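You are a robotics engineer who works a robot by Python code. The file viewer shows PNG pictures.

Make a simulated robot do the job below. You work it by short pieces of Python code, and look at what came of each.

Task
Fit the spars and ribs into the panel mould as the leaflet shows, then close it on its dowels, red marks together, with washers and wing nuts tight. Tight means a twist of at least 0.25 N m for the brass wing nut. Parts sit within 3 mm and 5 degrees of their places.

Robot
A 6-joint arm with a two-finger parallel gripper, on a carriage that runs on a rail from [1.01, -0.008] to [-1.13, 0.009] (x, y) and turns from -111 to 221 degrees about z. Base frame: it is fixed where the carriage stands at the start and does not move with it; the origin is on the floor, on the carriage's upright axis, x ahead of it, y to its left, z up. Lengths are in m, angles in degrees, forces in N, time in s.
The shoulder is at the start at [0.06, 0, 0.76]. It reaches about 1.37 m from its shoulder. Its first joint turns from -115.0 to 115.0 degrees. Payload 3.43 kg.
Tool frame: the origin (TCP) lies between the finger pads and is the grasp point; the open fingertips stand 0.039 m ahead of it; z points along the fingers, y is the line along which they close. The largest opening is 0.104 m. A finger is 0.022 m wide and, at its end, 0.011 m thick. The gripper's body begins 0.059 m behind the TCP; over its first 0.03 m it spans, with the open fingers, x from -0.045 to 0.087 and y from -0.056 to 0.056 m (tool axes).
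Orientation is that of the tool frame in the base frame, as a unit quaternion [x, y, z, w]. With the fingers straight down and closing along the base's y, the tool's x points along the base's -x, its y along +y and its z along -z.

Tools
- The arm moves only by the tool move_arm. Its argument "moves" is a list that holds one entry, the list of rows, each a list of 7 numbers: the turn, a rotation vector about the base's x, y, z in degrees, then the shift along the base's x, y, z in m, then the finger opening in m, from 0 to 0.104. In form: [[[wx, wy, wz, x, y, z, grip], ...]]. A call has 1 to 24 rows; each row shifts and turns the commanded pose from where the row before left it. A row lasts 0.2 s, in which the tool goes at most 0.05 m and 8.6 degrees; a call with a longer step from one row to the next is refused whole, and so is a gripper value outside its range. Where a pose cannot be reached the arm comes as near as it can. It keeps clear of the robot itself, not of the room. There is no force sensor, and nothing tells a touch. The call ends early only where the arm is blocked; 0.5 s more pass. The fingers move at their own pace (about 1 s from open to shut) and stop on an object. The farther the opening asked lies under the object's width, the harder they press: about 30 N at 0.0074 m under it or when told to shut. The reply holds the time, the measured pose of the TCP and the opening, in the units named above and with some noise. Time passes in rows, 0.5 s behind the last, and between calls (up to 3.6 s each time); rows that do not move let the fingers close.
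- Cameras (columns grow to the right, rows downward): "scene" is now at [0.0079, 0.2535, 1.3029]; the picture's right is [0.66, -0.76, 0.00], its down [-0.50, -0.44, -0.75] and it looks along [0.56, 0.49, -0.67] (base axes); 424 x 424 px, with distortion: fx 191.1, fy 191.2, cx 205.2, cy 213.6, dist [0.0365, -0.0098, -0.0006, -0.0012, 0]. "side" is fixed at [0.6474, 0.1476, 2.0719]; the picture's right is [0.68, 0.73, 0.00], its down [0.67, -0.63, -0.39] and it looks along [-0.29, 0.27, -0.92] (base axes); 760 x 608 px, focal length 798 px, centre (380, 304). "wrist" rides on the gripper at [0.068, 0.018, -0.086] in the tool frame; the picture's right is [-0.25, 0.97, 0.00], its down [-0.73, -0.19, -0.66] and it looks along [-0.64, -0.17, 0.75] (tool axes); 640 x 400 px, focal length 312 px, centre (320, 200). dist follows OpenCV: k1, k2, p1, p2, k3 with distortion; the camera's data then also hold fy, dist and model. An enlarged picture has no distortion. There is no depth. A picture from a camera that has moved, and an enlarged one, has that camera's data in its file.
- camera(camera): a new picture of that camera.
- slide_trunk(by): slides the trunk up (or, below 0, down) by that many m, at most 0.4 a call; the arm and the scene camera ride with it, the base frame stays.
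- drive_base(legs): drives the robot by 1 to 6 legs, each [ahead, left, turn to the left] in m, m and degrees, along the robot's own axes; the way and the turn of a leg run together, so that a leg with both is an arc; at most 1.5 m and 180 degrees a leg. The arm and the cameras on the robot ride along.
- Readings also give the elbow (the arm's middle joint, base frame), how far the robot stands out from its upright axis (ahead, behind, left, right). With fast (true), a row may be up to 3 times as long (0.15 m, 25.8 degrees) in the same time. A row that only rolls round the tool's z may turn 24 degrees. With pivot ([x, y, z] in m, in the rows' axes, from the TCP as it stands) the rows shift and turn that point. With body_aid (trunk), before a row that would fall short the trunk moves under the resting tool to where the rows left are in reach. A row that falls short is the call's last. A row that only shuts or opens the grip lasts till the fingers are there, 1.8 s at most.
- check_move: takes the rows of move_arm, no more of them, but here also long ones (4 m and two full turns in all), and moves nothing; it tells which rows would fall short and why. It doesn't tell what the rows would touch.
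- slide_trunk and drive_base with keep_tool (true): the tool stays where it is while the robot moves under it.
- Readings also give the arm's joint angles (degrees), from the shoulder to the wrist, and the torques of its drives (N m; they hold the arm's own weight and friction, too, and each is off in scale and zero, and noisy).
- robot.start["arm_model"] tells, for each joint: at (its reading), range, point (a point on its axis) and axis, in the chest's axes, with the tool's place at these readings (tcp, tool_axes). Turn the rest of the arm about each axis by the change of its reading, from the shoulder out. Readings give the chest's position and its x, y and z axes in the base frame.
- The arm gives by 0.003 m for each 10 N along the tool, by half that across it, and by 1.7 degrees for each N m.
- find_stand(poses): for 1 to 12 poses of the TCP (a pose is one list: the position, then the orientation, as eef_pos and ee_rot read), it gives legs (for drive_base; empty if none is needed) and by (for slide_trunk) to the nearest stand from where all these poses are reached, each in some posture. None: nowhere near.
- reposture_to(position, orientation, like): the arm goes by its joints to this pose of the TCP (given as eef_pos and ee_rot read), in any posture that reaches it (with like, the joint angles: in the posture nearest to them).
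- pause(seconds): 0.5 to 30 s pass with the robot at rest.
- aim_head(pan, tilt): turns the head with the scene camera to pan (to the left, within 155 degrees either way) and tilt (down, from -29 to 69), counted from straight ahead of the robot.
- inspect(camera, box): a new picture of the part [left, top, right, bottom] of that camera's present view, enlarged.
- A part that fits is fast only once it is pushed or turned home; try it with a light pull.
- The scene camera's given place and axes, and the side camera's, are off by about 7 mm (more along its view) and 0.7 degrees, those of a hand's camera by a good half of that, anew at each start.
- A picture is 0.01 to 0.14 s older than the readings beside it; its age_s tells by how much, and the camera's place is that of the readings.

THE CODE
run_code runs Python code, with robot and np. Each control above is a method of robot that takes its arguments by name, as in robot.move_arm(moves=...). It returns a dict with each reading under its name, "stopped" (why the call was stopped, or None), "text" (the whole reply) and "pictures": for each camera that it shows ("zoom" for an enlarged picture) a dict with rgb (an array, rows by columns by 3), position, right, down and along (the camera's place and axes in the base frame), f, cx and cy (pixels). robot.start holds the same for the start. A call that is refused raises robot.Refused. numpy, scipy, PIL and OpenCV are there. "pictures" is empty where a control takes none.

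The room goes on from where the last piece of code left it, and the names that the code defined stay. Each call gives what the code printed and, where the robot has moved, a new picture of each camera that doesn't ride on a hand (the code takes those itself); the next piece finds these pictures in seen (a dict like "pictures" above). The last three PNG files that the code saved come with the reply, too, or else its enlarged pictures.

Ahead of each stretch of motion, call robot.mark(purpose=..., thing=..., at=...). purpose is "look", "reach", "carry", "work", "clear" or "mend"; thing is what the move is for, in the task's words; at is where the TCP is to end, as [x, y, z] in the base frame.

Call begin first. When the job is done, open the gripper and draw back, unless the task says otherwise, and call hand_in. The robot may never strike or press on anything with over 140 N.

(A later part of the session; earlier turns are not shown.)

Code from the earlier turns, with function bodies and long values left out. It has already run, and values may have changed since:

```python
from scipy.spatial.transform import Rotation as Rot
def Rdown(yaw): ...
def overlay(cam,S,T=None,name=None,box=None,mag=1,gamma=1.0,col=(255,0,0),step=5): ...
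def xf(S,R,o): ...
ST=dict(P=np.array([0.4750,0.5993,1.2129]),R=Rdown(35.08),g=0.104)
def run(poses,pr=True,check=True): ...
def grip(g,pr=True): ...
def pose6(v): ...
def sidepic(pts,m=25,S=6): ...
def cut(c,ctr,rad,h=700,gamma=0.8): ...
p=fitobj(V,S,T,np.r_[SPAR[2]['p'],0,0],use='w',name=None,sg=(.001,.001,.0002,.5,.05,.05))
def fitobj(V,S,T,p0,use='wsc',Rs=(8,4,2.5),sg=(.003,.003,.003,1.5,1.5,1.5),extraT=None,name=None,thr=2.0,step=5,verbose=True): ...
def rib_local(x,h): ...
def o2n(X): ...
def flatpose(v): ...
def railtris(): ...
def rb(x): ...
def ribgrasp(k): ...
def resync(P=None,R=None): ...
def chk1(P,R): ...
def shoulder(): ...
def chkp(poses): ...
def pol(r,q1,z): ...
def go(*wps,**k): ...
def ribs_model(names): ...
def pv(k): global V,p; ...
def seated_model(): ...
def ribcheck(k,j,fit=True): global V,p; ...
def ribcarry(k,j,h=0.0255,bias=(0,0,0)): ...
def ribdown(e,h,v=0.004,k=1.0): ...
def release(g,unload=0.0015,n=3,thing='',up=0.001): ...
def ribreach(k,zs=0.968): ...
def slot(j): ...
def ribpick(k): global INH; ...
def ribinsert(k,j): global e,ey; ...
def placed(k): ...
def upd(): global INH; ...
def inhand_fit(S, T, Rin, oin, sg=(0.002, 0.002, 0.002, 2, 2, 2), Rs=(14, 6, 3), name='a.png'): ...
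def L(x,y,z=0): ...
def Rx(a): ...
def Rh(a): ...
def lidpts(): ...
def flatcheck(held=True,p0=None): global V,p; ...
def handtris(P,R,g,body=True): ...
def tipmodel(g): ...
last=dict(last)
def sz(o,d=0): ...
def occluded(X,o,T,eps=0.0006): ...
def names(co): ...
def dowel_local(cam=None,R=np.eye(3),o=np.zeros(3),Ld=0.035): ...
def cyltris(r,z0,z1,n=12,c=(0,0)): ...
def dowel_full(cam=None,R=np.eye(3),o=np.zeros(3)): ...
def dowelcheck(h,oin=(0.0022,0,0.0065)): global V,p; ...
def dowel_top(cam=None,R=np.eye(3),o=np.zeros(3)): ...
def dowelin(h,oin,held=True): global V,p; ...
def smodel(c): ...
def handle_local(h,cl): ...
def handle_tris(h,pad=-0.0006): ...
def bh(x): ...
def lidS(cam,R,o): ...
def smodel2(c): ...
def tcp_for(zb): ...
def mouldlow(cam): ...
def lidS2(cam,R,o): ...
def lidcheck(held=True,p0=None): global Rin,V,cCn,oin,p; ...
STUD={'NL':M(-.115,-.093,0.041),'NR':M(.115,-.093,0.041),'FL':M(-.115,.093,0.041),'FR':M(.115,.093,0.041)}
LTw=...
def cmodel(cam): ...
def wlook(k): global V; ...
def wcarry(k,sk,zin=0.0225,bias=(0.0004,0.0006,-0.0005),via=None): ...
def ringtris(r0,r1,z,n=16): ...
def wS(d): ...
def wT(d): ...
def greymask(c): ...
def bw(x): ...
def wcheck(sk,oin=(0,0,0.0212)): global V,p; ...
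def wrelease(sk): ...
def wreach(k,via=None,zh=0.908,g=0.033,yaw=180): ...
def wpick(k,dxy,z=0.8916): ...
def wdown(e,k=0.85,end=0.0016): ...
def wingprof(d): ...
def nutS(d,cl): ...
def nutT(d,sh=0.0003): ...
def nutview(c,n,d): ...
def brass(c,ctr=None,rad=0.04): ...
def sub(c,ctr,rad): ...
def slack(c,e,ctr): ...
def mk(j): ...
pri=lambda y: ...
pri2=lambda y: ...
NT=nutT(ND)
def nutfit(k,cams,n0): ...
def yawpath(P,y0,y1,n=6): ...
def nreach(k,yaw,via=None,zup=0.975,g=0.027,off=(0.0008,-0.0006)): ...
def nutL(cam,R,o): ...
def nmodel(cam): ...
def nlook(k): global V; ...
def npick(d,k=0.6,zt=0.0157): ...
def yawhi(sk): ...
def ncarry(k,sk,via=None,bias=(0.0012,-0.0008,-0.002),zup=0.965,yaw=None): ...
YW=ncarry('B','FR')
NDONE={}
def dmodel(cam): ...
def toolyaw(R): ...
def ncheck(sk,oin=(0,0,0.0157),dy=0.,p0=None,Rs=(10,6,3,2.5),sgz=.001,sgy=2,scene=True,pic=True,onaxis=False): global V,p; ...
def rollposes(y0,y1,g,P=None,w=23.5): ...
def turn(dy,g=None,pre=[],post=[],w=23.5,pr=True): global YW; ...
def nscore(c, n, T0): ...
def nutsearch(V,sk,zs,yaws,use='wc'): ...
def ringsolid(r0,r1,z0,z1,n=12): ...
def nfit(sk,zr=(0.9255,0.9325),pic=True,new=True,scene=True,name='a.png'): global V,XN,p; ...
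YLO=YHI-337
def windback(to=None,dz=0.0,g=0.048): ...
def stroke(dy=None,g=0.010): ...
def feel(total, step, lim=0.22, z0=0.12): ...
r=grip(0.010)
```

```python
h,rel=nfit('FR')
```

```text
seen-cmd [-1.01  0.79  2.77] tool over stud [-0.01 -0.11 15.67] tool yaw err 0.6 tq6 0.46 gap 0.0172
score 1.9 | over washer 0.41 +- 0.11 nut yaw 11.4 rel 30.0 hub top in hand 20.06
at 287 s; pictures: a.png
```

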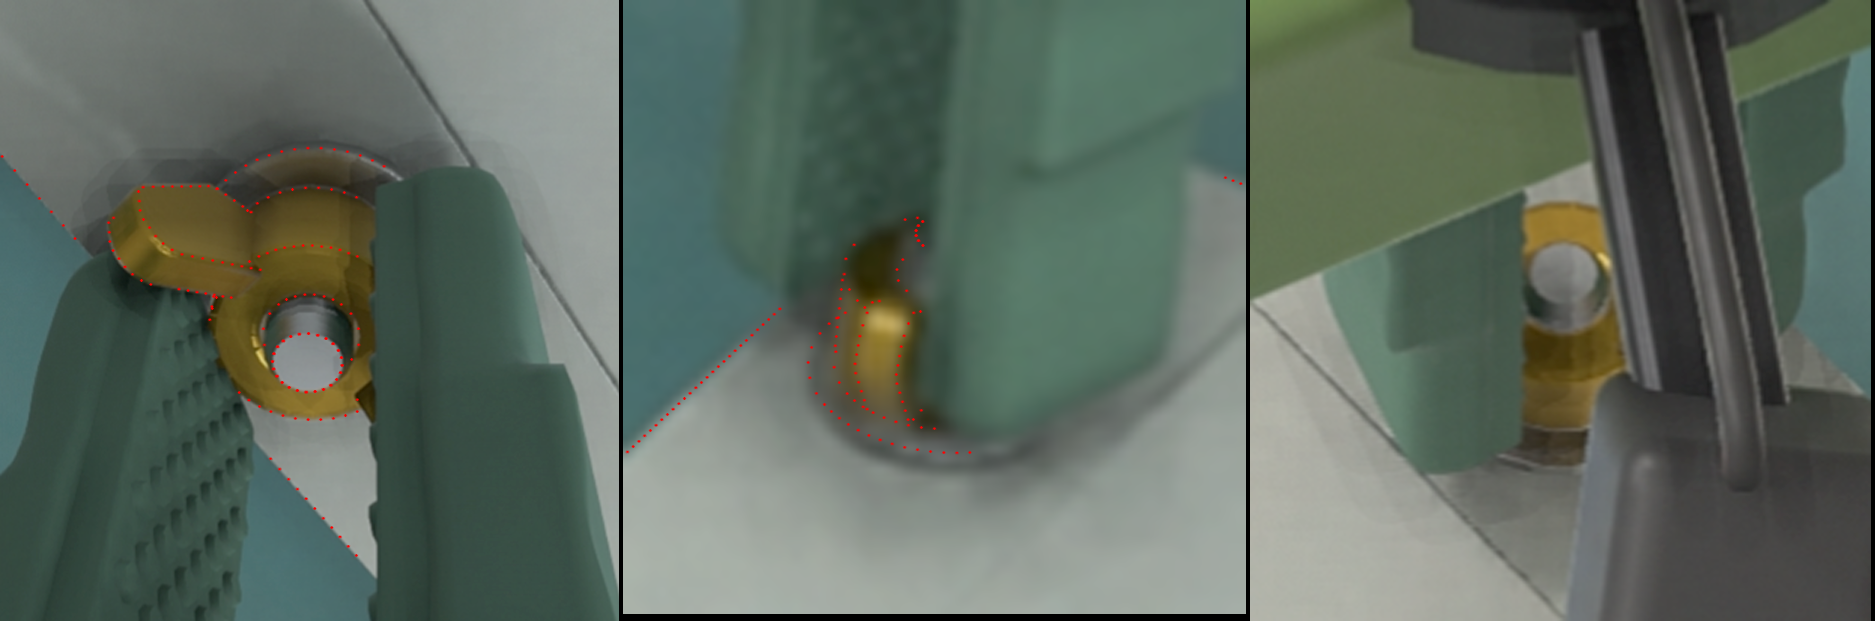

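```python
feel(5,5,lim=9)
```

```text
t 288.0 YW 155.9 tq6 0.59 gap 0.0176 yaw err 0.71 q6 -116.4 None
at 288 s; pictures: scene, side
```

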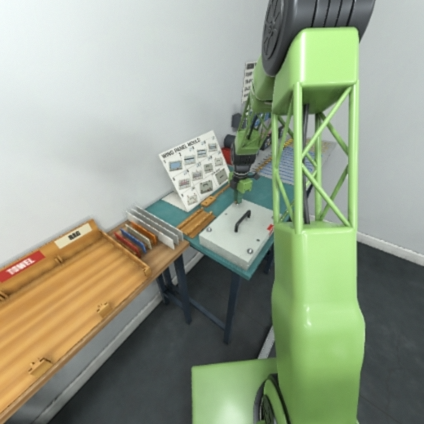

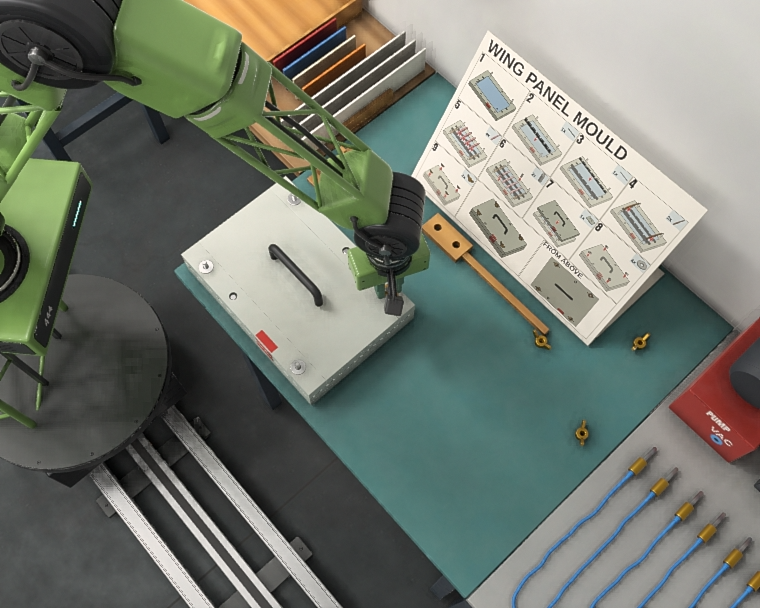

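```python
h,rel=nfit('FR');print(last['joint torques'])
```

```text
seen-cmd [-0.93  0.72  2.77] tool over stud [ 0.07 -0.18 15.67] tool yaw err 0.75 tq6 0.59 gap 0.0176
score 1.97 | over washer 0.42 +- 0.11 nut yaw 7.7 rel 31.1 hub top in hand 20.05
[5.38, -47.57, 0.48, -5.02, 0.23, -0.44, 0.59]
at 288 s; pictures: a.png
```

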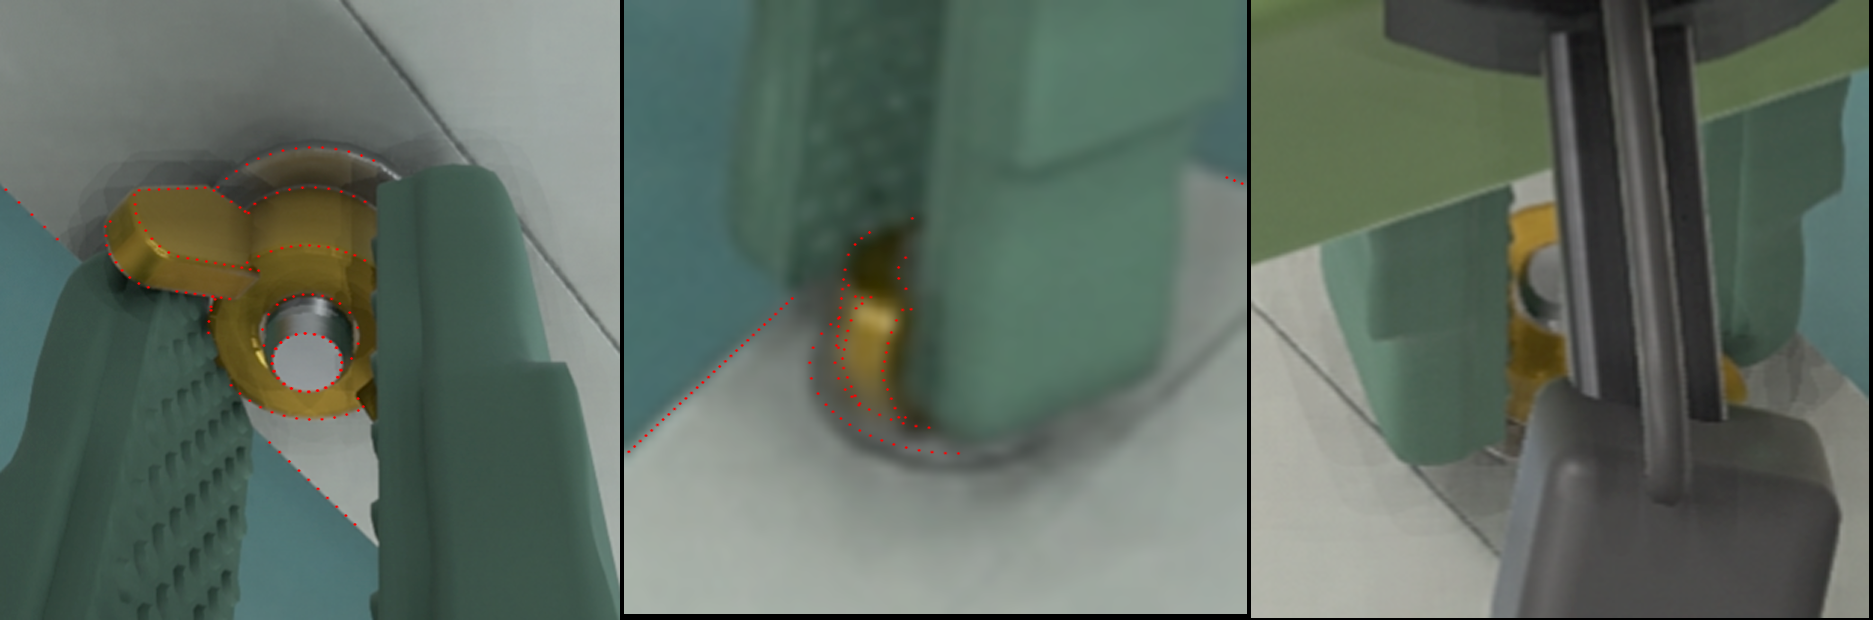

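```python
feel(6,6,lim=9)
```

```text
t 288.5 YW 149.9 tq6 0.7 gap 0.0176 yaw err 1.18 q6 -110.9 None
at 288 s; pictures: scene, side
```

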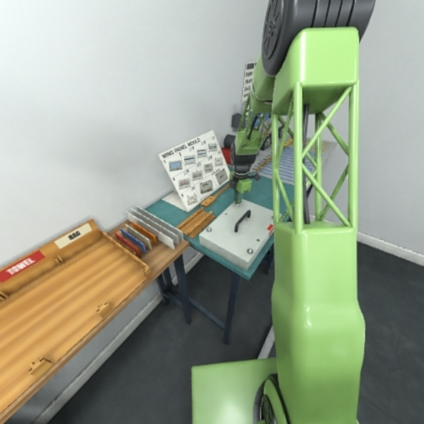

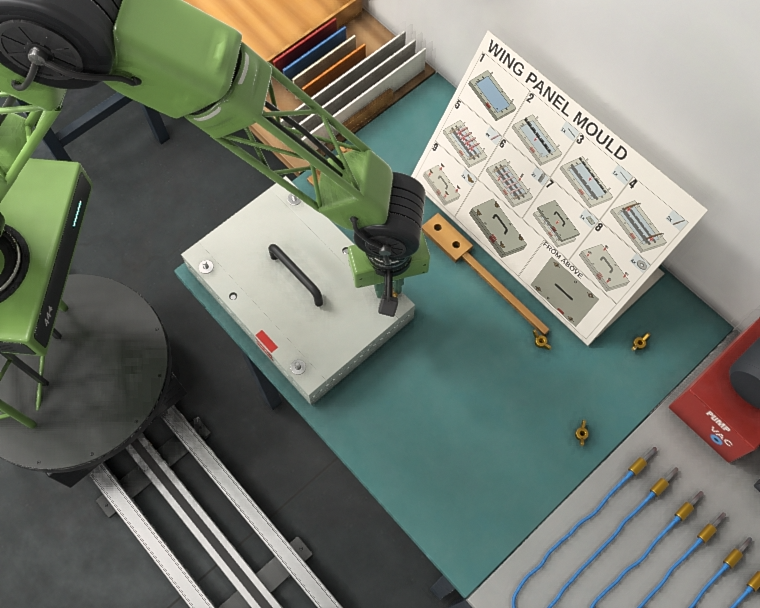

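```python
h,rel=nfit('FR');print(last['joint torques'])
```

```text
seen-cmd [-1.22  0.63  2.63] tool over stud [-0.22 -0.27 15.53] tool yaw err 1.16 tq6 0.7 gap 0.0176
score 2.08 | over washer 0.23 +- 0.11 nut yaw 2.5 rel 31.5 hub top in hand 20.1
[5.82, -48.69, 0.81, -3.84, 0.25, -0.55, 0.7]
at 288 s; pictures: a.png
```

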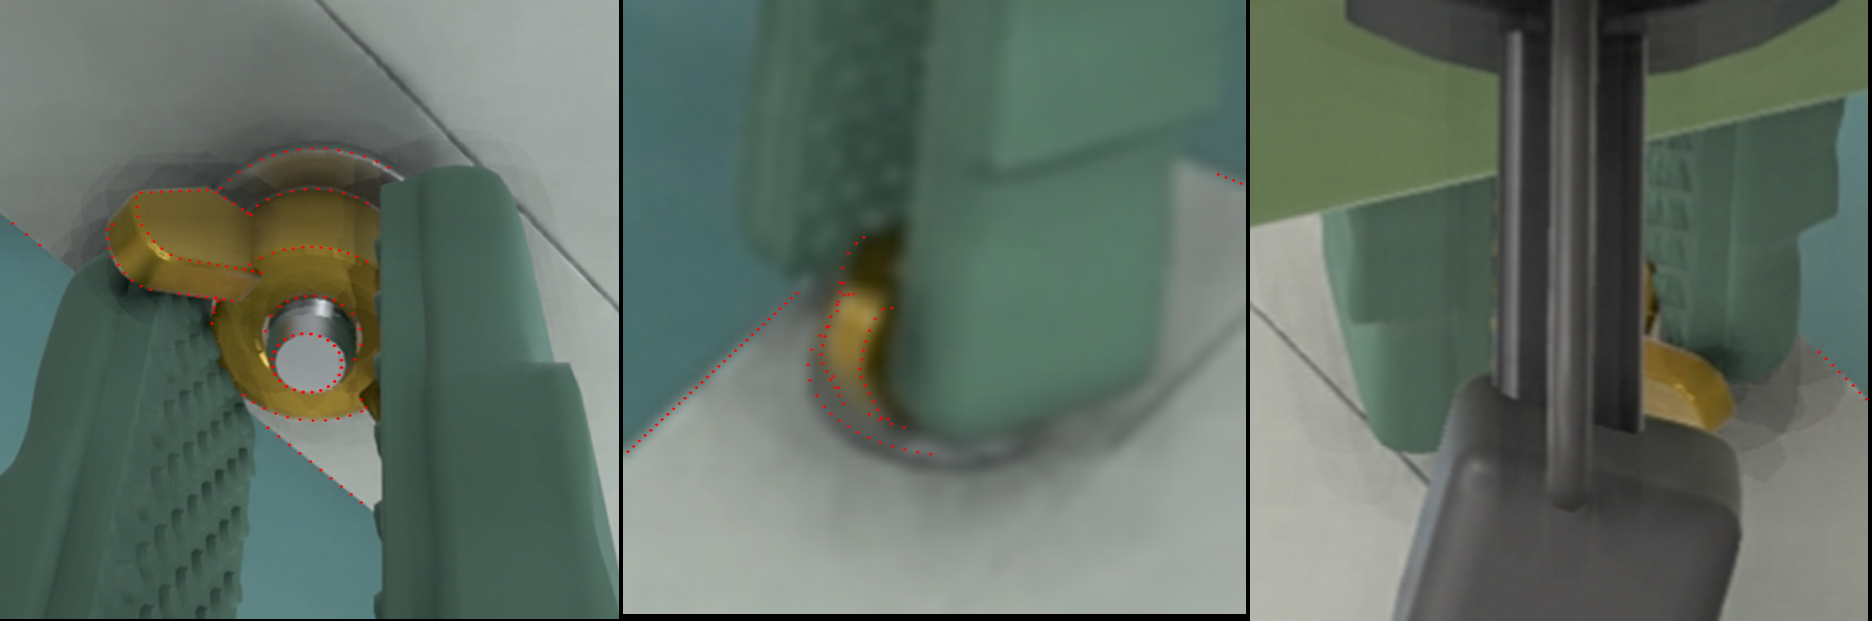

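```python
def nrelease(sk):
    robot.mark(purpose='clear',thing='wing nut',at=[float(ST['P'][0]),float(ST['P'][1]),0.975])
    NDONE[sk]=p.copy();NDONE[sk][2]=0.9265
    run([(ST['P'].copy(),ST['R'],0.027)],check=False)
nrelease('FR')
nreach('C',127.1,zup=0.985)
```

```text
t 289.0 rows 1 stop None cmd [0.2783 0.4992 0.9438] err mm [0.5 1.8 0.2] deg [-0.11  0.03  0.13] gap 0.0264 
   q [1.5, 31.3, 0.0, 111.6, 0.0, 37.2, -109.9] tq [4.92, -51.67, 0.67, -6.05, -0.44, -0.57, 0.02] chest z 0.9337
t 292.6 rows 15 stop None cmd [0.6393 0.5715 0.901 ] err mm [-2.2  1.2  1.5] deg [-0.56 -0.1   0.18] gap 0.0264 
   q [11.1, 58.0, 0.0, 55.6, -0.4, 66.5, -96.6] tq [5.39, -77.2, 1.01, -9.71, -0.23, -0.45, 0.12] chest z 0.9338
at 293 s; pictures: scene, side
```

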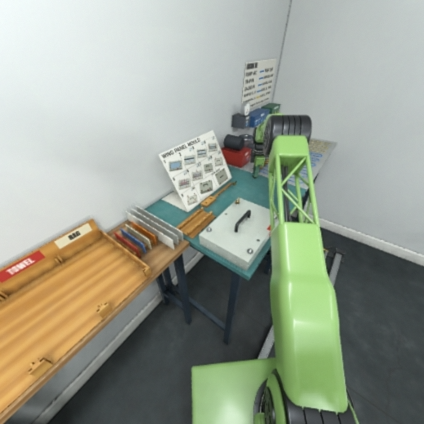

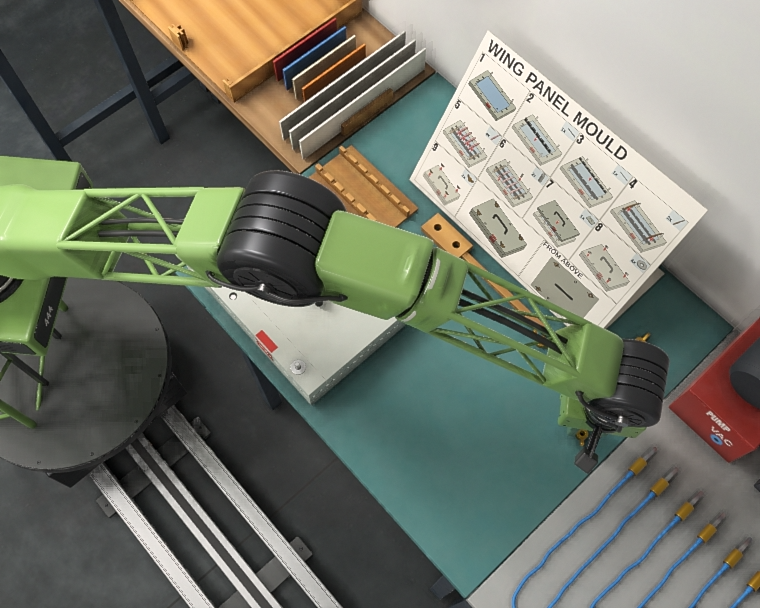

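```python
d=nlook('C')
def nutside(sk,name='b.png'):
    n=NDONE[sk];ps=sidepic([STUD[sk]+[a,b_,0] for a in(-.05,.05) for b_ in(-.05,.05)],5)
    R,o=pose6(n);ps['T']=LTw
    q=fitobj({'s':ps},nutL,NT,n,use='s',Rs=(5,3,2),sg=(.0002,.0002,.0003,3),step=3,verbose=False)
    print(sk,'nut now',((q[:3]-np.r_[STUD[sk][:2],0.9261])*1000).round(2),round(q[3],1),'was',round(n[3],1))
    R,o=pose6(q);im=overlay(cut(ps,o,0.03,h=480),xf(nutL(ps,R,o),R,o),xf(NT,R,o),name,step=9);return im
_=nutside('FR')
```

```text
seen-cmd [-1.81  1.36  2.17] [-0.37  0.14  0.15] to nut [-1.01  0.76 32.58] readings [-1.4  0.6 31.9] [-2.  -0.2 32.4]
FR nut now [ 0.09 -0.29  0.14] 182.5 was 182.5
at 293 s; pictures: a.png, b.png
```

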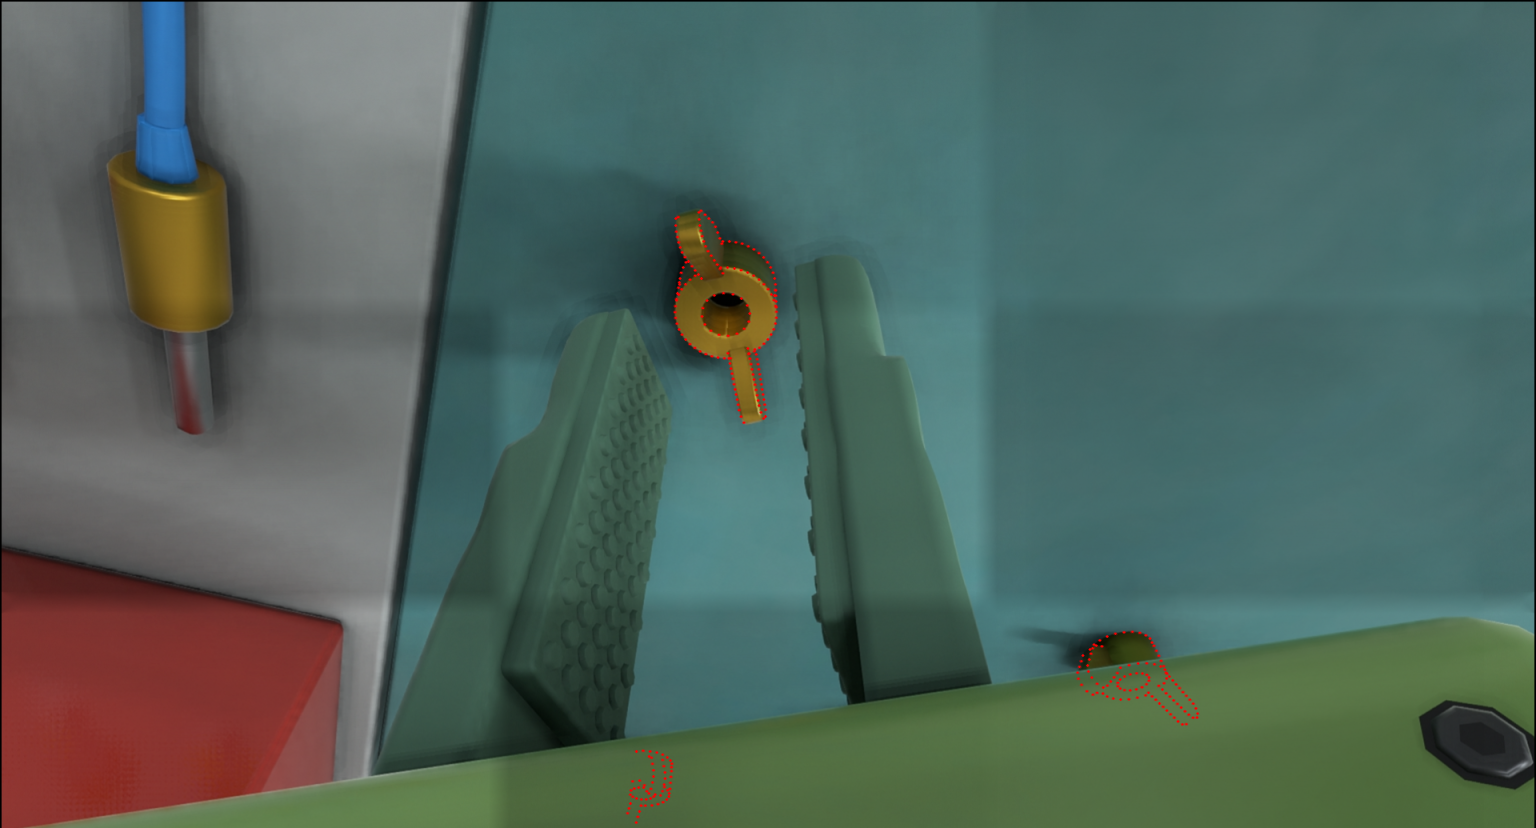

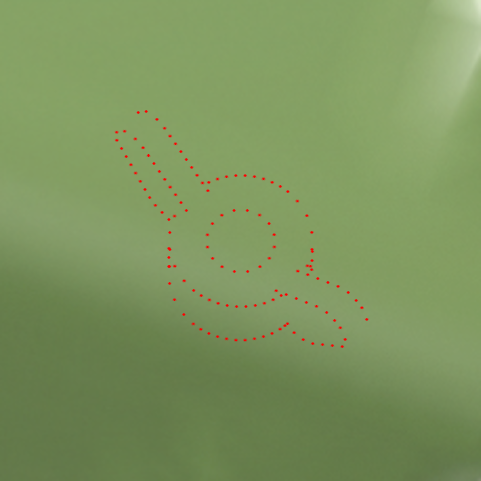

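```python
npick(d,k=0.8)
YW=ncarry('C','NL',via=[((0.32,0.434,1.0),Rdown(175),None),((0.12,0.347,1.0),Rdown(202.5),None)],yaw=202.5,bias=(0.0007,-0.0008,-0.002))
```

```text
t 294.0 rows 5 stop None cmd [0.6401 0.5709 0.8841] err mm [-2.2  2.3  2.8] deg [-0.36  0.05  0.08] gap 0.0264 
   q [11.2, 58.7, 0.0, 56.1, -0.4, 65.3, -96.6] tq [4.6, -76.94, 0.53, -10.39, -0.39, -0.58, 0.25] chest z 0.9338
t 294.8 rows 1 stop None cmd [0.6401 0.5709 0.8841] err mm [-2.1  2.3  2.5] deg [-0.36  0.05  0.08] gap 0.018 
   q [11.2, 58.7, 0.0, 56.1, -0.4, 65.3, -96.6] tq [5.43, -77.28, 0.38, -10.07, -0.47, -0.56, 0.22] chest z 0.9338
0.018
t 299.8 rows 23 stop None cmd [0.0469 0.3146 0.9581] err mm [0.5 1.5 0.7] deg [-0.2  -0.16 -0.35] gap 0.018 
   q [0.4, 14.3, 0.0, 145.6, -0.7, 20.0, -160.3] tq [4.93, -31.55, 0.74, -2.64, -0.48, -0.53, 0.16] chest z 0.9338
at 300 s; pictures: scene, side
```

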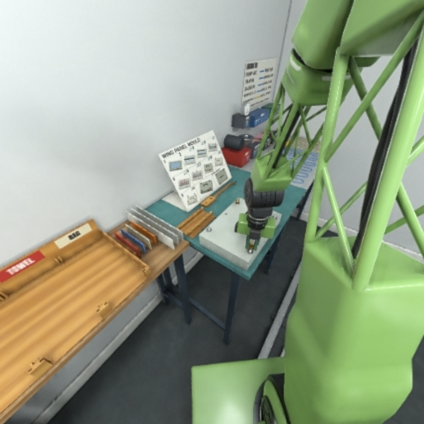

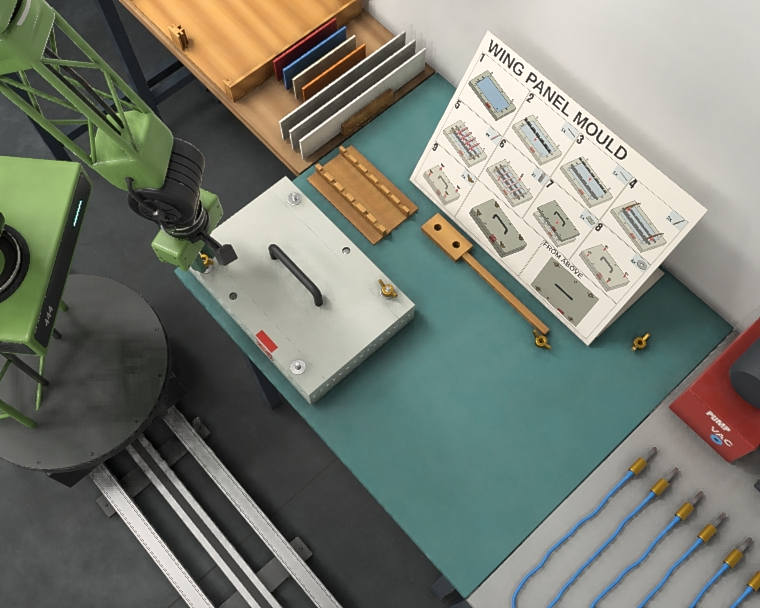

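```python
e,oin=ncheck('NL');_=nutside('FR')
```

```text
seen-cmd [0.98 0.63 1.38] [-0.06 -0.19 -0.41] tool over stud [ 1.68 -0.17 28.58]
underside off [ 2.12 -0.01  3.17] over washer 18.44 axis lean [ 0.04 -0.01] nut yaw -158.1 rel -0.2 in hand [ 0.43 -0.01 14.94]
FR nut now [-0.02  0.04  0.37] 182.2 was 182.5
at 300 s; pictures: a.png, b.png
```

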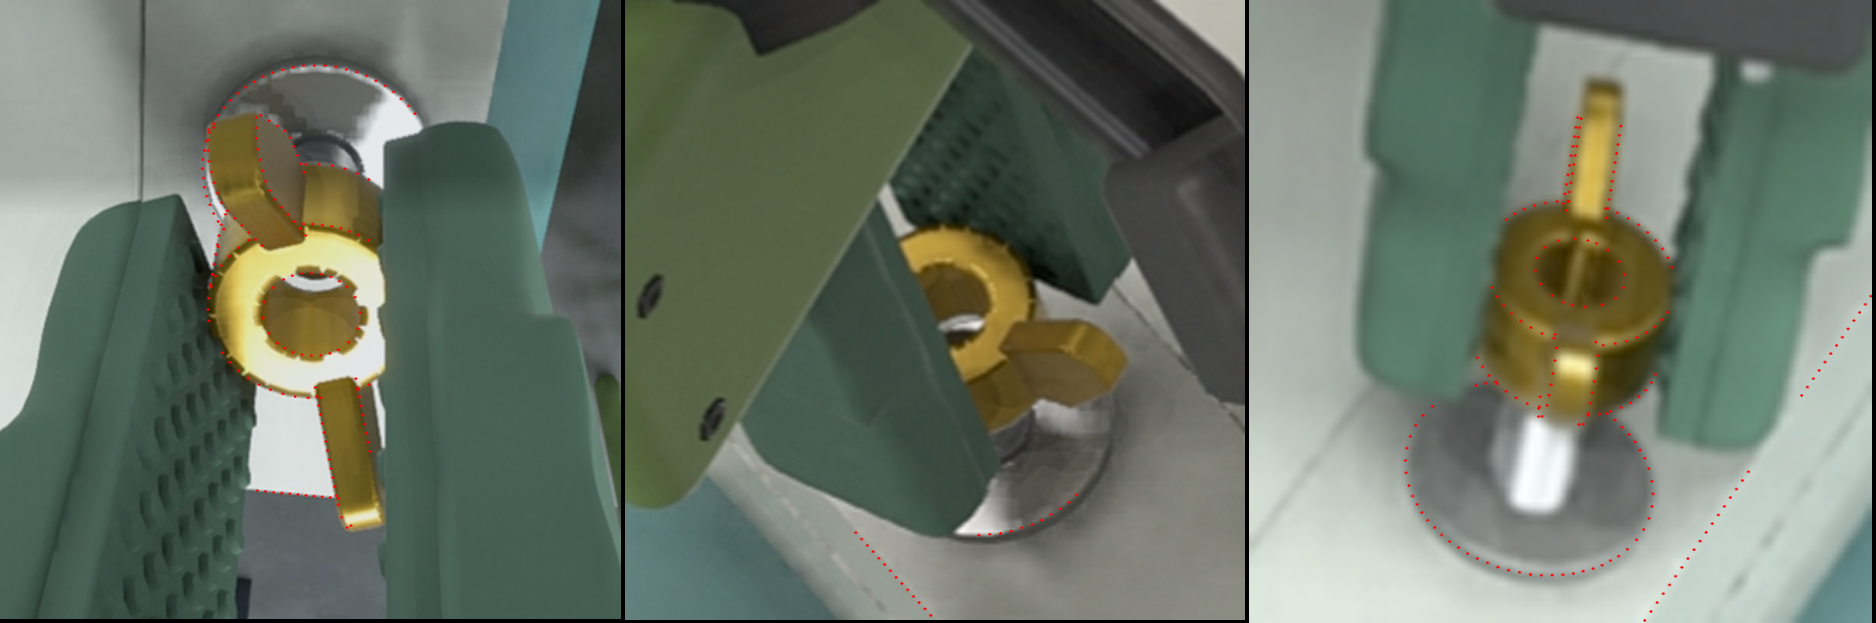

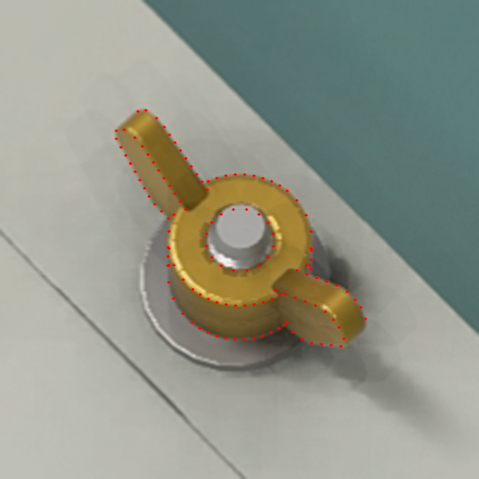

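```python
P0=ST['P'].copy()
run([(P0+[-0.0012,0,-0.0008],ST['R'],ST['g']),(P0+[-0.0019,0,-0.0018],ST['R'],ST['g'])])
```

```text
t 300.5 rows 2 stop None cmd [0.045  0.3146 0.9563] err mm [-0.4  1.5  0.1] deg [-0.2  -0.16 -0.35] gap 0.018 
   q [0.2, 14.4, 0.0, 146.0, -0.7, 19.5, -160.0] tq [4.85, -30.18, 1.15, -2.66, -0.26, -0.44, 0.12] chest z 0.9338
at 301 s; pictures: scene, side
```

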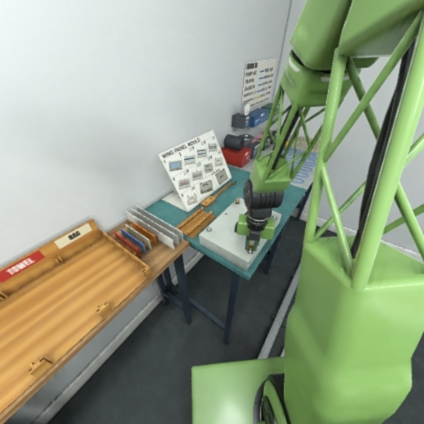

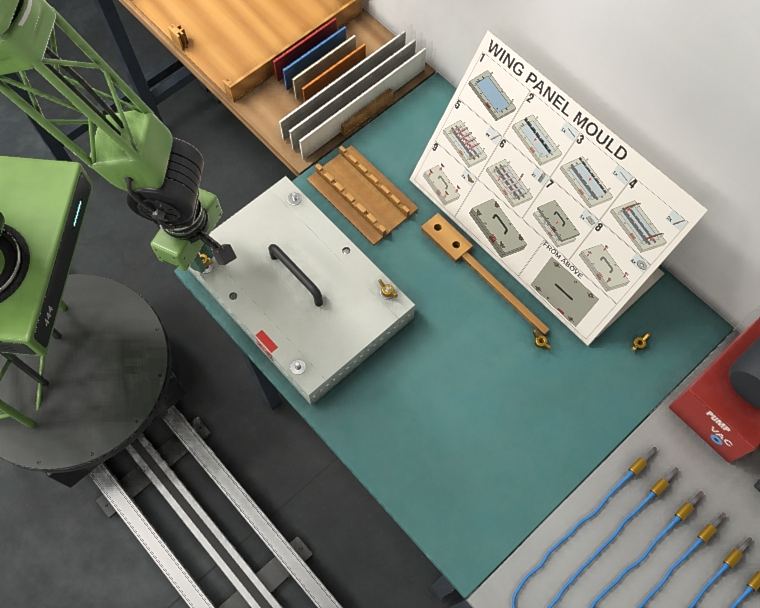

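```python
e,oin=ncheck('NL',oin)
```

```text
seen-cmd [0.44 0.36 1.22] [-0.04 -0.33 -0.4 ] tool over stud [-0.76 -0.44 26.62]
underside off [-0.12 -0.32  1.35] over washer 16.62 axis lean [-0.2  -0.05] nut yaw -158.2 rel -0.3 in hand [ 0.53  0.09 14.81]
at 301 s; pictures: a.png
```

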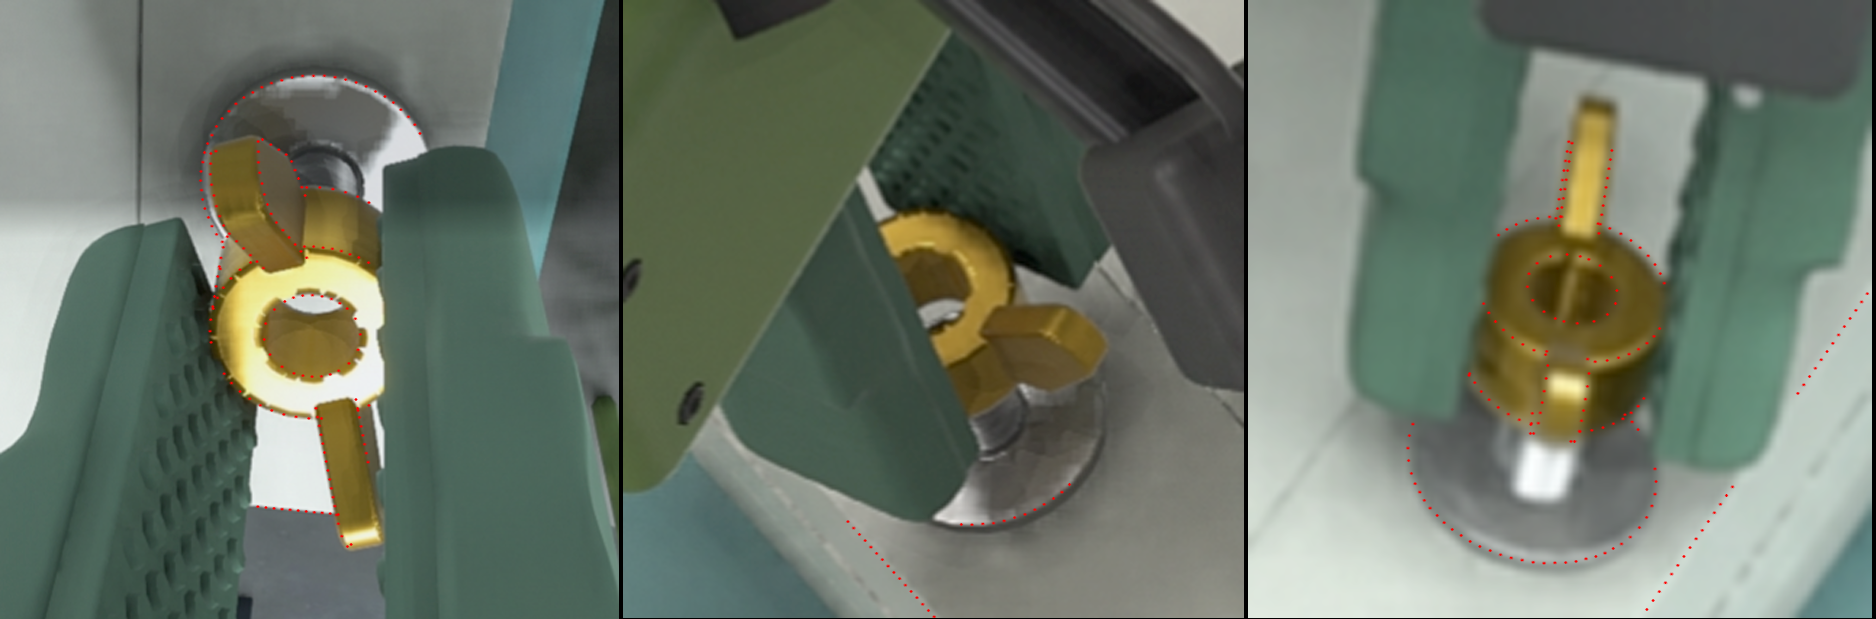

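```python
def nseat(e,d=(0,0),press=0.002):
    P0=ST['P'].copy();dz=STUD['FL'][2]+e[2]-0.9156-0.0054+press
    run([(P0+[d[0]*min(1,(i+1)/2),d[1]*min(1,(i+1)/2),-dz*f],ST['R'],ST['g']) for i,f in enumerate((0.12,0.3,0.55,0.8,1.0))],check=False)
nseat(e,(0.0002,0.0002))
```

```text
t 301.7 rows 5 stop None cmd [0.0452 0.3148 0.9431] err mm [-0.3  0.5  2.9] deg [-0.18 -0.27 -0.35] gap 0.018 
   q [0.2, 15.6, 0.0, 146.6, -0.9, 17.5, -159.8] tq [3.96, -28.06, 0.55, -0.32, -0.05, -0.38, 0.09] chest z 0.9339
at 302 s; pictures: scene, side
```

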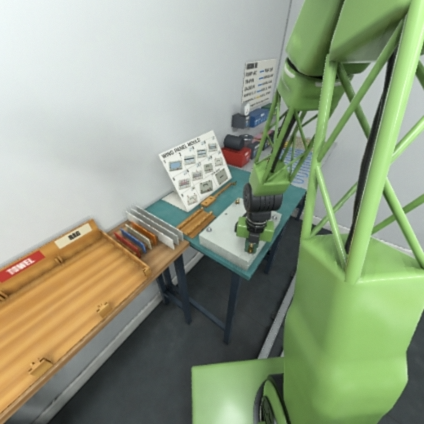

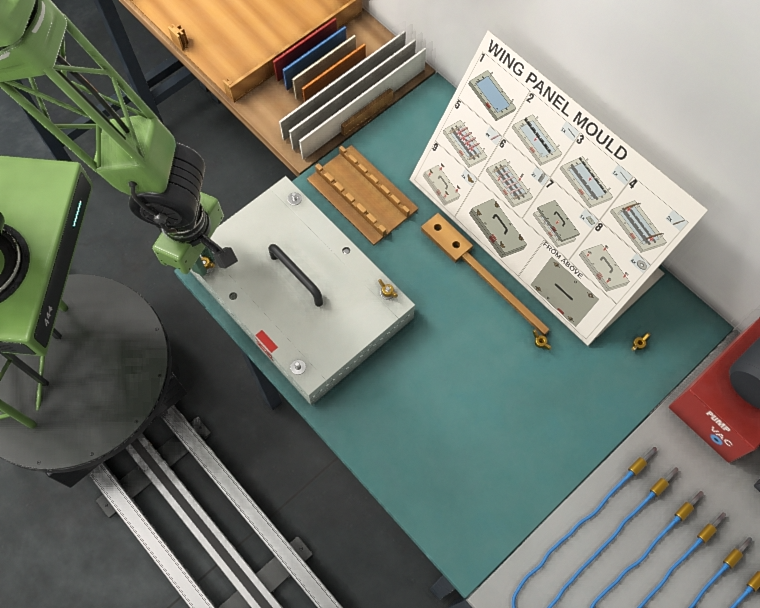

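```python
h,rel=nfit('NL')
```

```text
seen-cmd [-0.54  0.19  2.53] tool over stud [-1.54 -0.41 14.71] tool yaw err -0.32 tq6 0.09 gap 0.018
score 1.93 | over washer 5.66 +- 0.1 nut yaw 19.8 rel -2.4 hub top in hand 13.85
at 302 s; pictures: a.png
```

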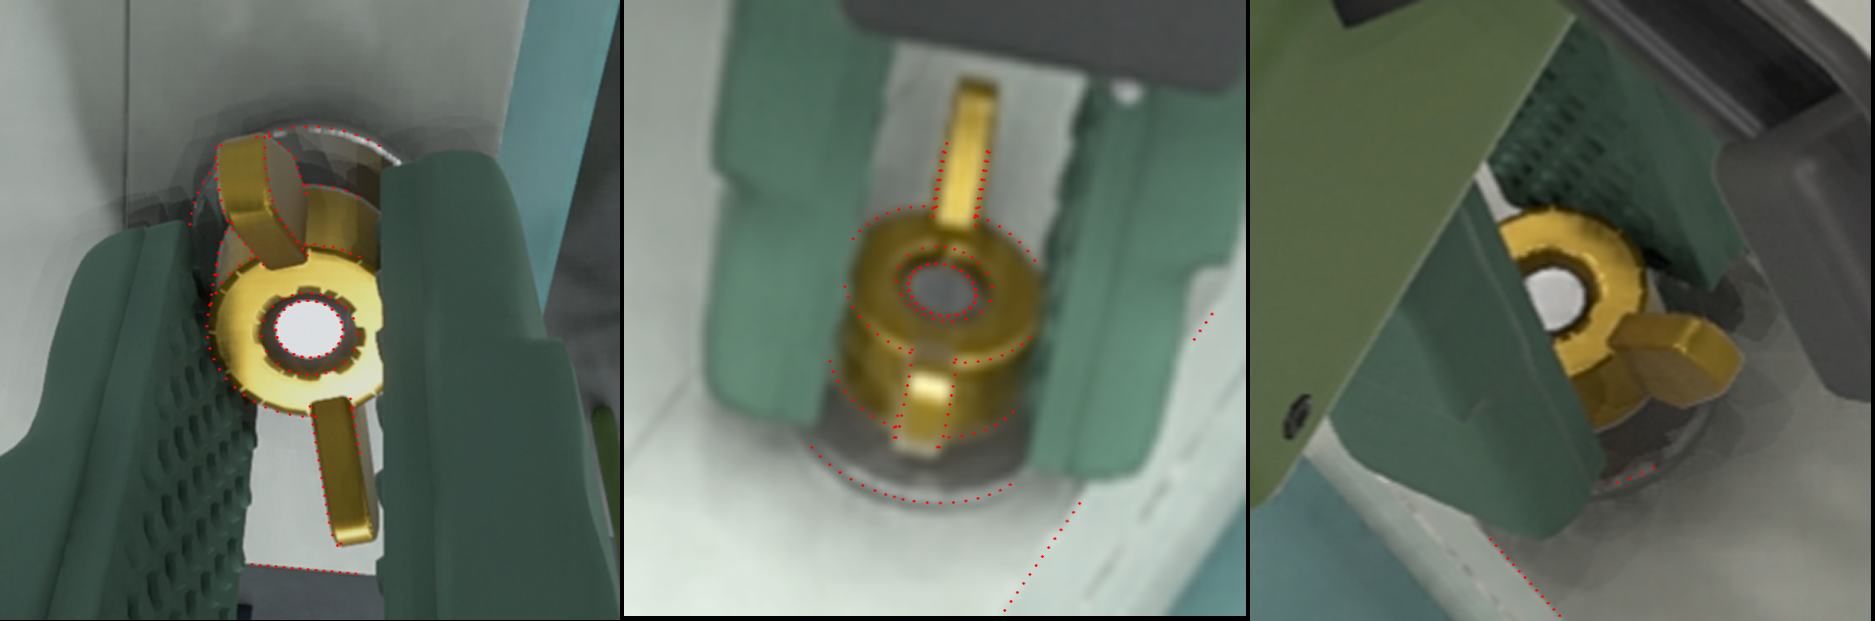

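```python
YHI=yawhi('NL');YLO=YHI-337
robot.mark(purpose='work',thing='wing nut',at=[float(a) for a in ST['P']])
r=turn(YLO-YW,pre=[(ST['P']+[0.0008,0.0002,-0.0002],ST['R'],ST['g'])])
```

```text
t 306.3 rows 17 stop None cmd [0.046  0.315  0.9429] err mm [0.1 2.8 2. ] deg [ 0.15 -0.56 -0.45] gap 0.0167 
   q [0.3, 15.8, 0.0, 146.6, -0.7, 17.2, 169.8] tq [5.28, -31.29, 1.33, 1.46, -0.18, 0.34, 0.09] chest z 0.9338
at 306 s; pictures: scene, side
```

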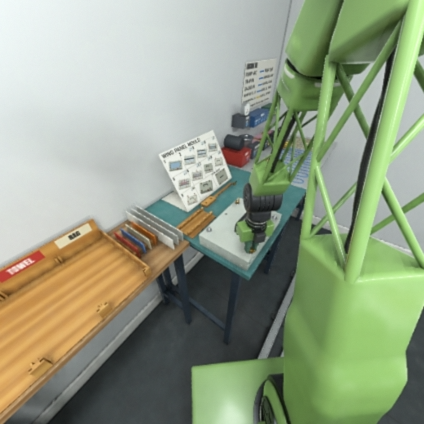

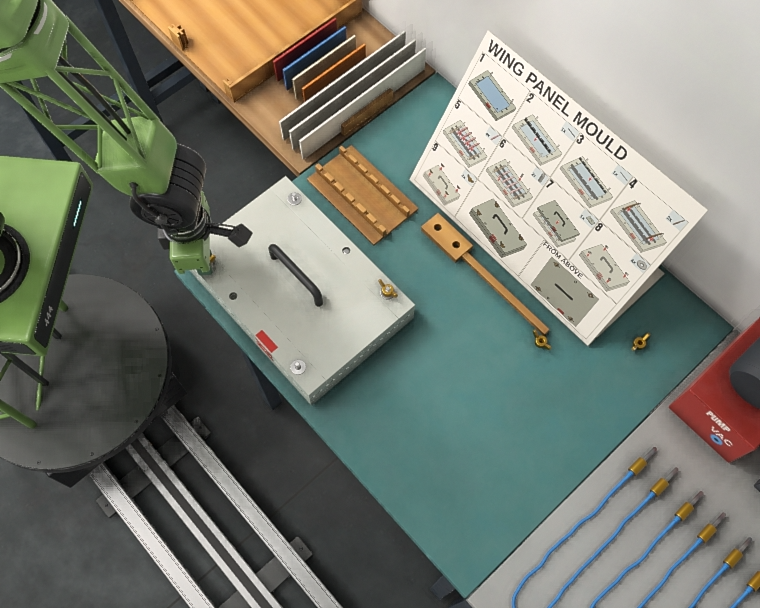

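```python
h,rel=nfit('NL')
```

```text
seen-cmd [0.34 1.   1.7 ] tool over stud [ 0.14  0.6  13.68] tool yaw err 0.02 tq6 0.09 gap 0.0167
score 1.68 | over washer 4.54 +- 0.08 nut yaw 73.9 rel 21.1 hub top in hand 13.95
at 306 s; pictures: a.png
```

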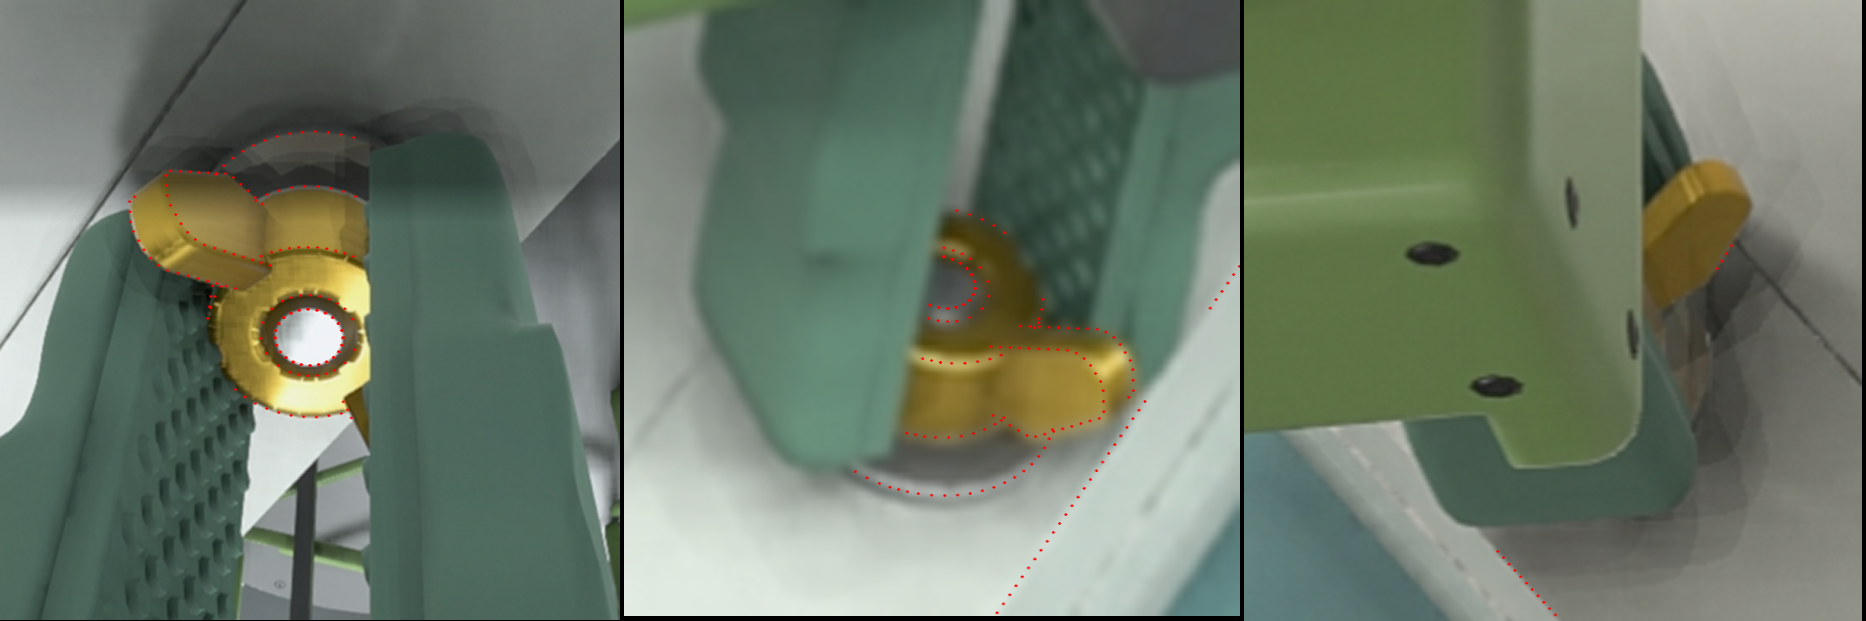

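```python
def stroke(dy=None,g=0.010,dz=0.0):
    windback(dz=dz)
    r=turn((YLO-YW) if dy is None else dy,pre=[(ST['P'].copy(),ST['R'],g)])
    assert 0.015<r['finger_gap']<0.0188 and abs(r['joint torques'][6]-0.12)<0.2,'check'
    return r
r=stroke(dz=0.0008);r=stroke()
```

```text
t 311.5 rows 18 stop None cmd [0.046  0.315  0.9437] err mm [-1.   1.1  0.6] deg [ 0.03 -0.11  0.37] gap 0.0482 
   q [0.2, 15.9, 0.0, 146.6, -0.4, 17.5, -168.3] tq [5.57, -32.36, 0.59, -1.39, -0.27, -0.51, 0.12] chest z 0.9338
t 316.6 rows 17 stop None cmd [0.046  0.315  0.9437] err mm [-0.4  0.5 -0.4] deg [-0.31 -0.15 -0.29] gap 0.0171 
   q [0.2, 16.0, 0.0, 146.6, -1.0, 17.4, 169.9] tq [1.97, -33.48, 0.87, -2.5, -0.08, -0.7, -0.07] chest z 0.9338
t 321.7 rows 17 stop None cmd [0.046  0.315  0.9437] err mm [-1.3  2.8  3.1] deg [-0.33 -0.09  0.01] gap 0.048 
   q [0.1, 15.8, 0.0, 146.5, -0.8, 17.9, -167.4] tq [5.58, -31.42, 0.71, -0.63, -0.16, -0.71, 0.12] chest z 0.9338
t 326.6 rows 17 stop None cmd [0.046  0.315  0.9437] err mm [-0.3  0.7  0.5] deg [-0.05 -0.41 -0.4 ] gap 0.0168 
   q [0.2, 15.9, 0.0, 146.7, -1.0, 17.2, 169.9] tq [2.71, -32.48, 0.98, -1.53, -0.08, -0.51, -0.15] chest z 0.9338
Traceback (most recent call last):
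  File "code200", line 6, in <module>
    r=stroke(dz=0.0008);r=stroke()
                          ~~~~~~^^
  File "code200", line 4, in stroke
    assert 0.015<r['finger_gap']<0.0188 and abs(r['joint torques'][6]-0.12)<0.2,'check'
           ^^^^^^^^^^^^^^^^^^^^^^^^^^^^^^^^^^^^^^^^^^^^^^^^^^^^^^^^^^^^^^^^^^^^
AssertionError: check
at 327 s; pictures: scene, side
```

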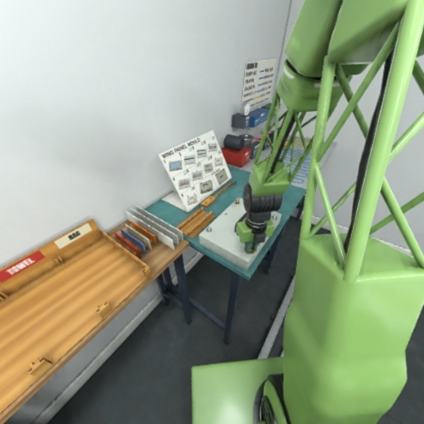

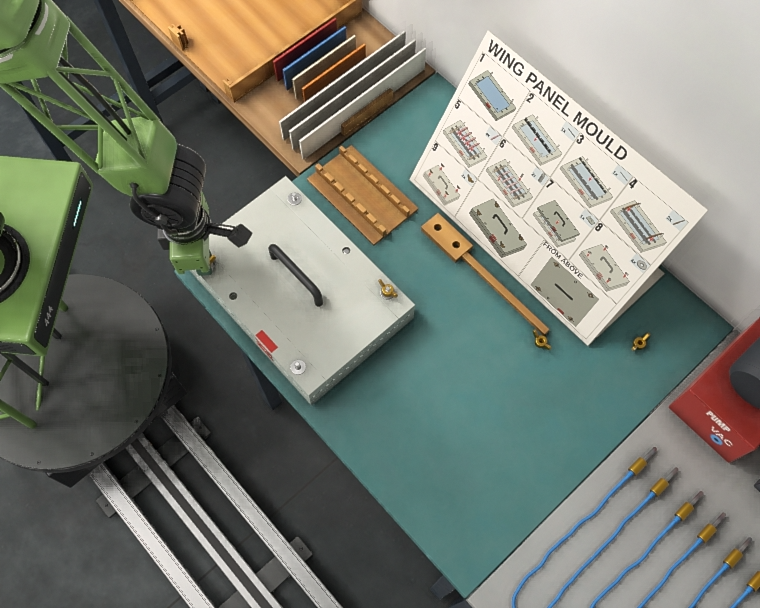

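```python
h,rel=nfit('NL')
```

```text
seen-cmd [0.04 0.32 0.73] tool over stud [-0.16 -0.08 13.51] tool yaw err -0.24 tq6 -0.15 gap 0.0168
score 1.45 | over washer 2.13 +- 0.09 nut yaw 77.0 rel 24.5 hub top in hand 16.18
at 327 s; pictures: a.png
```

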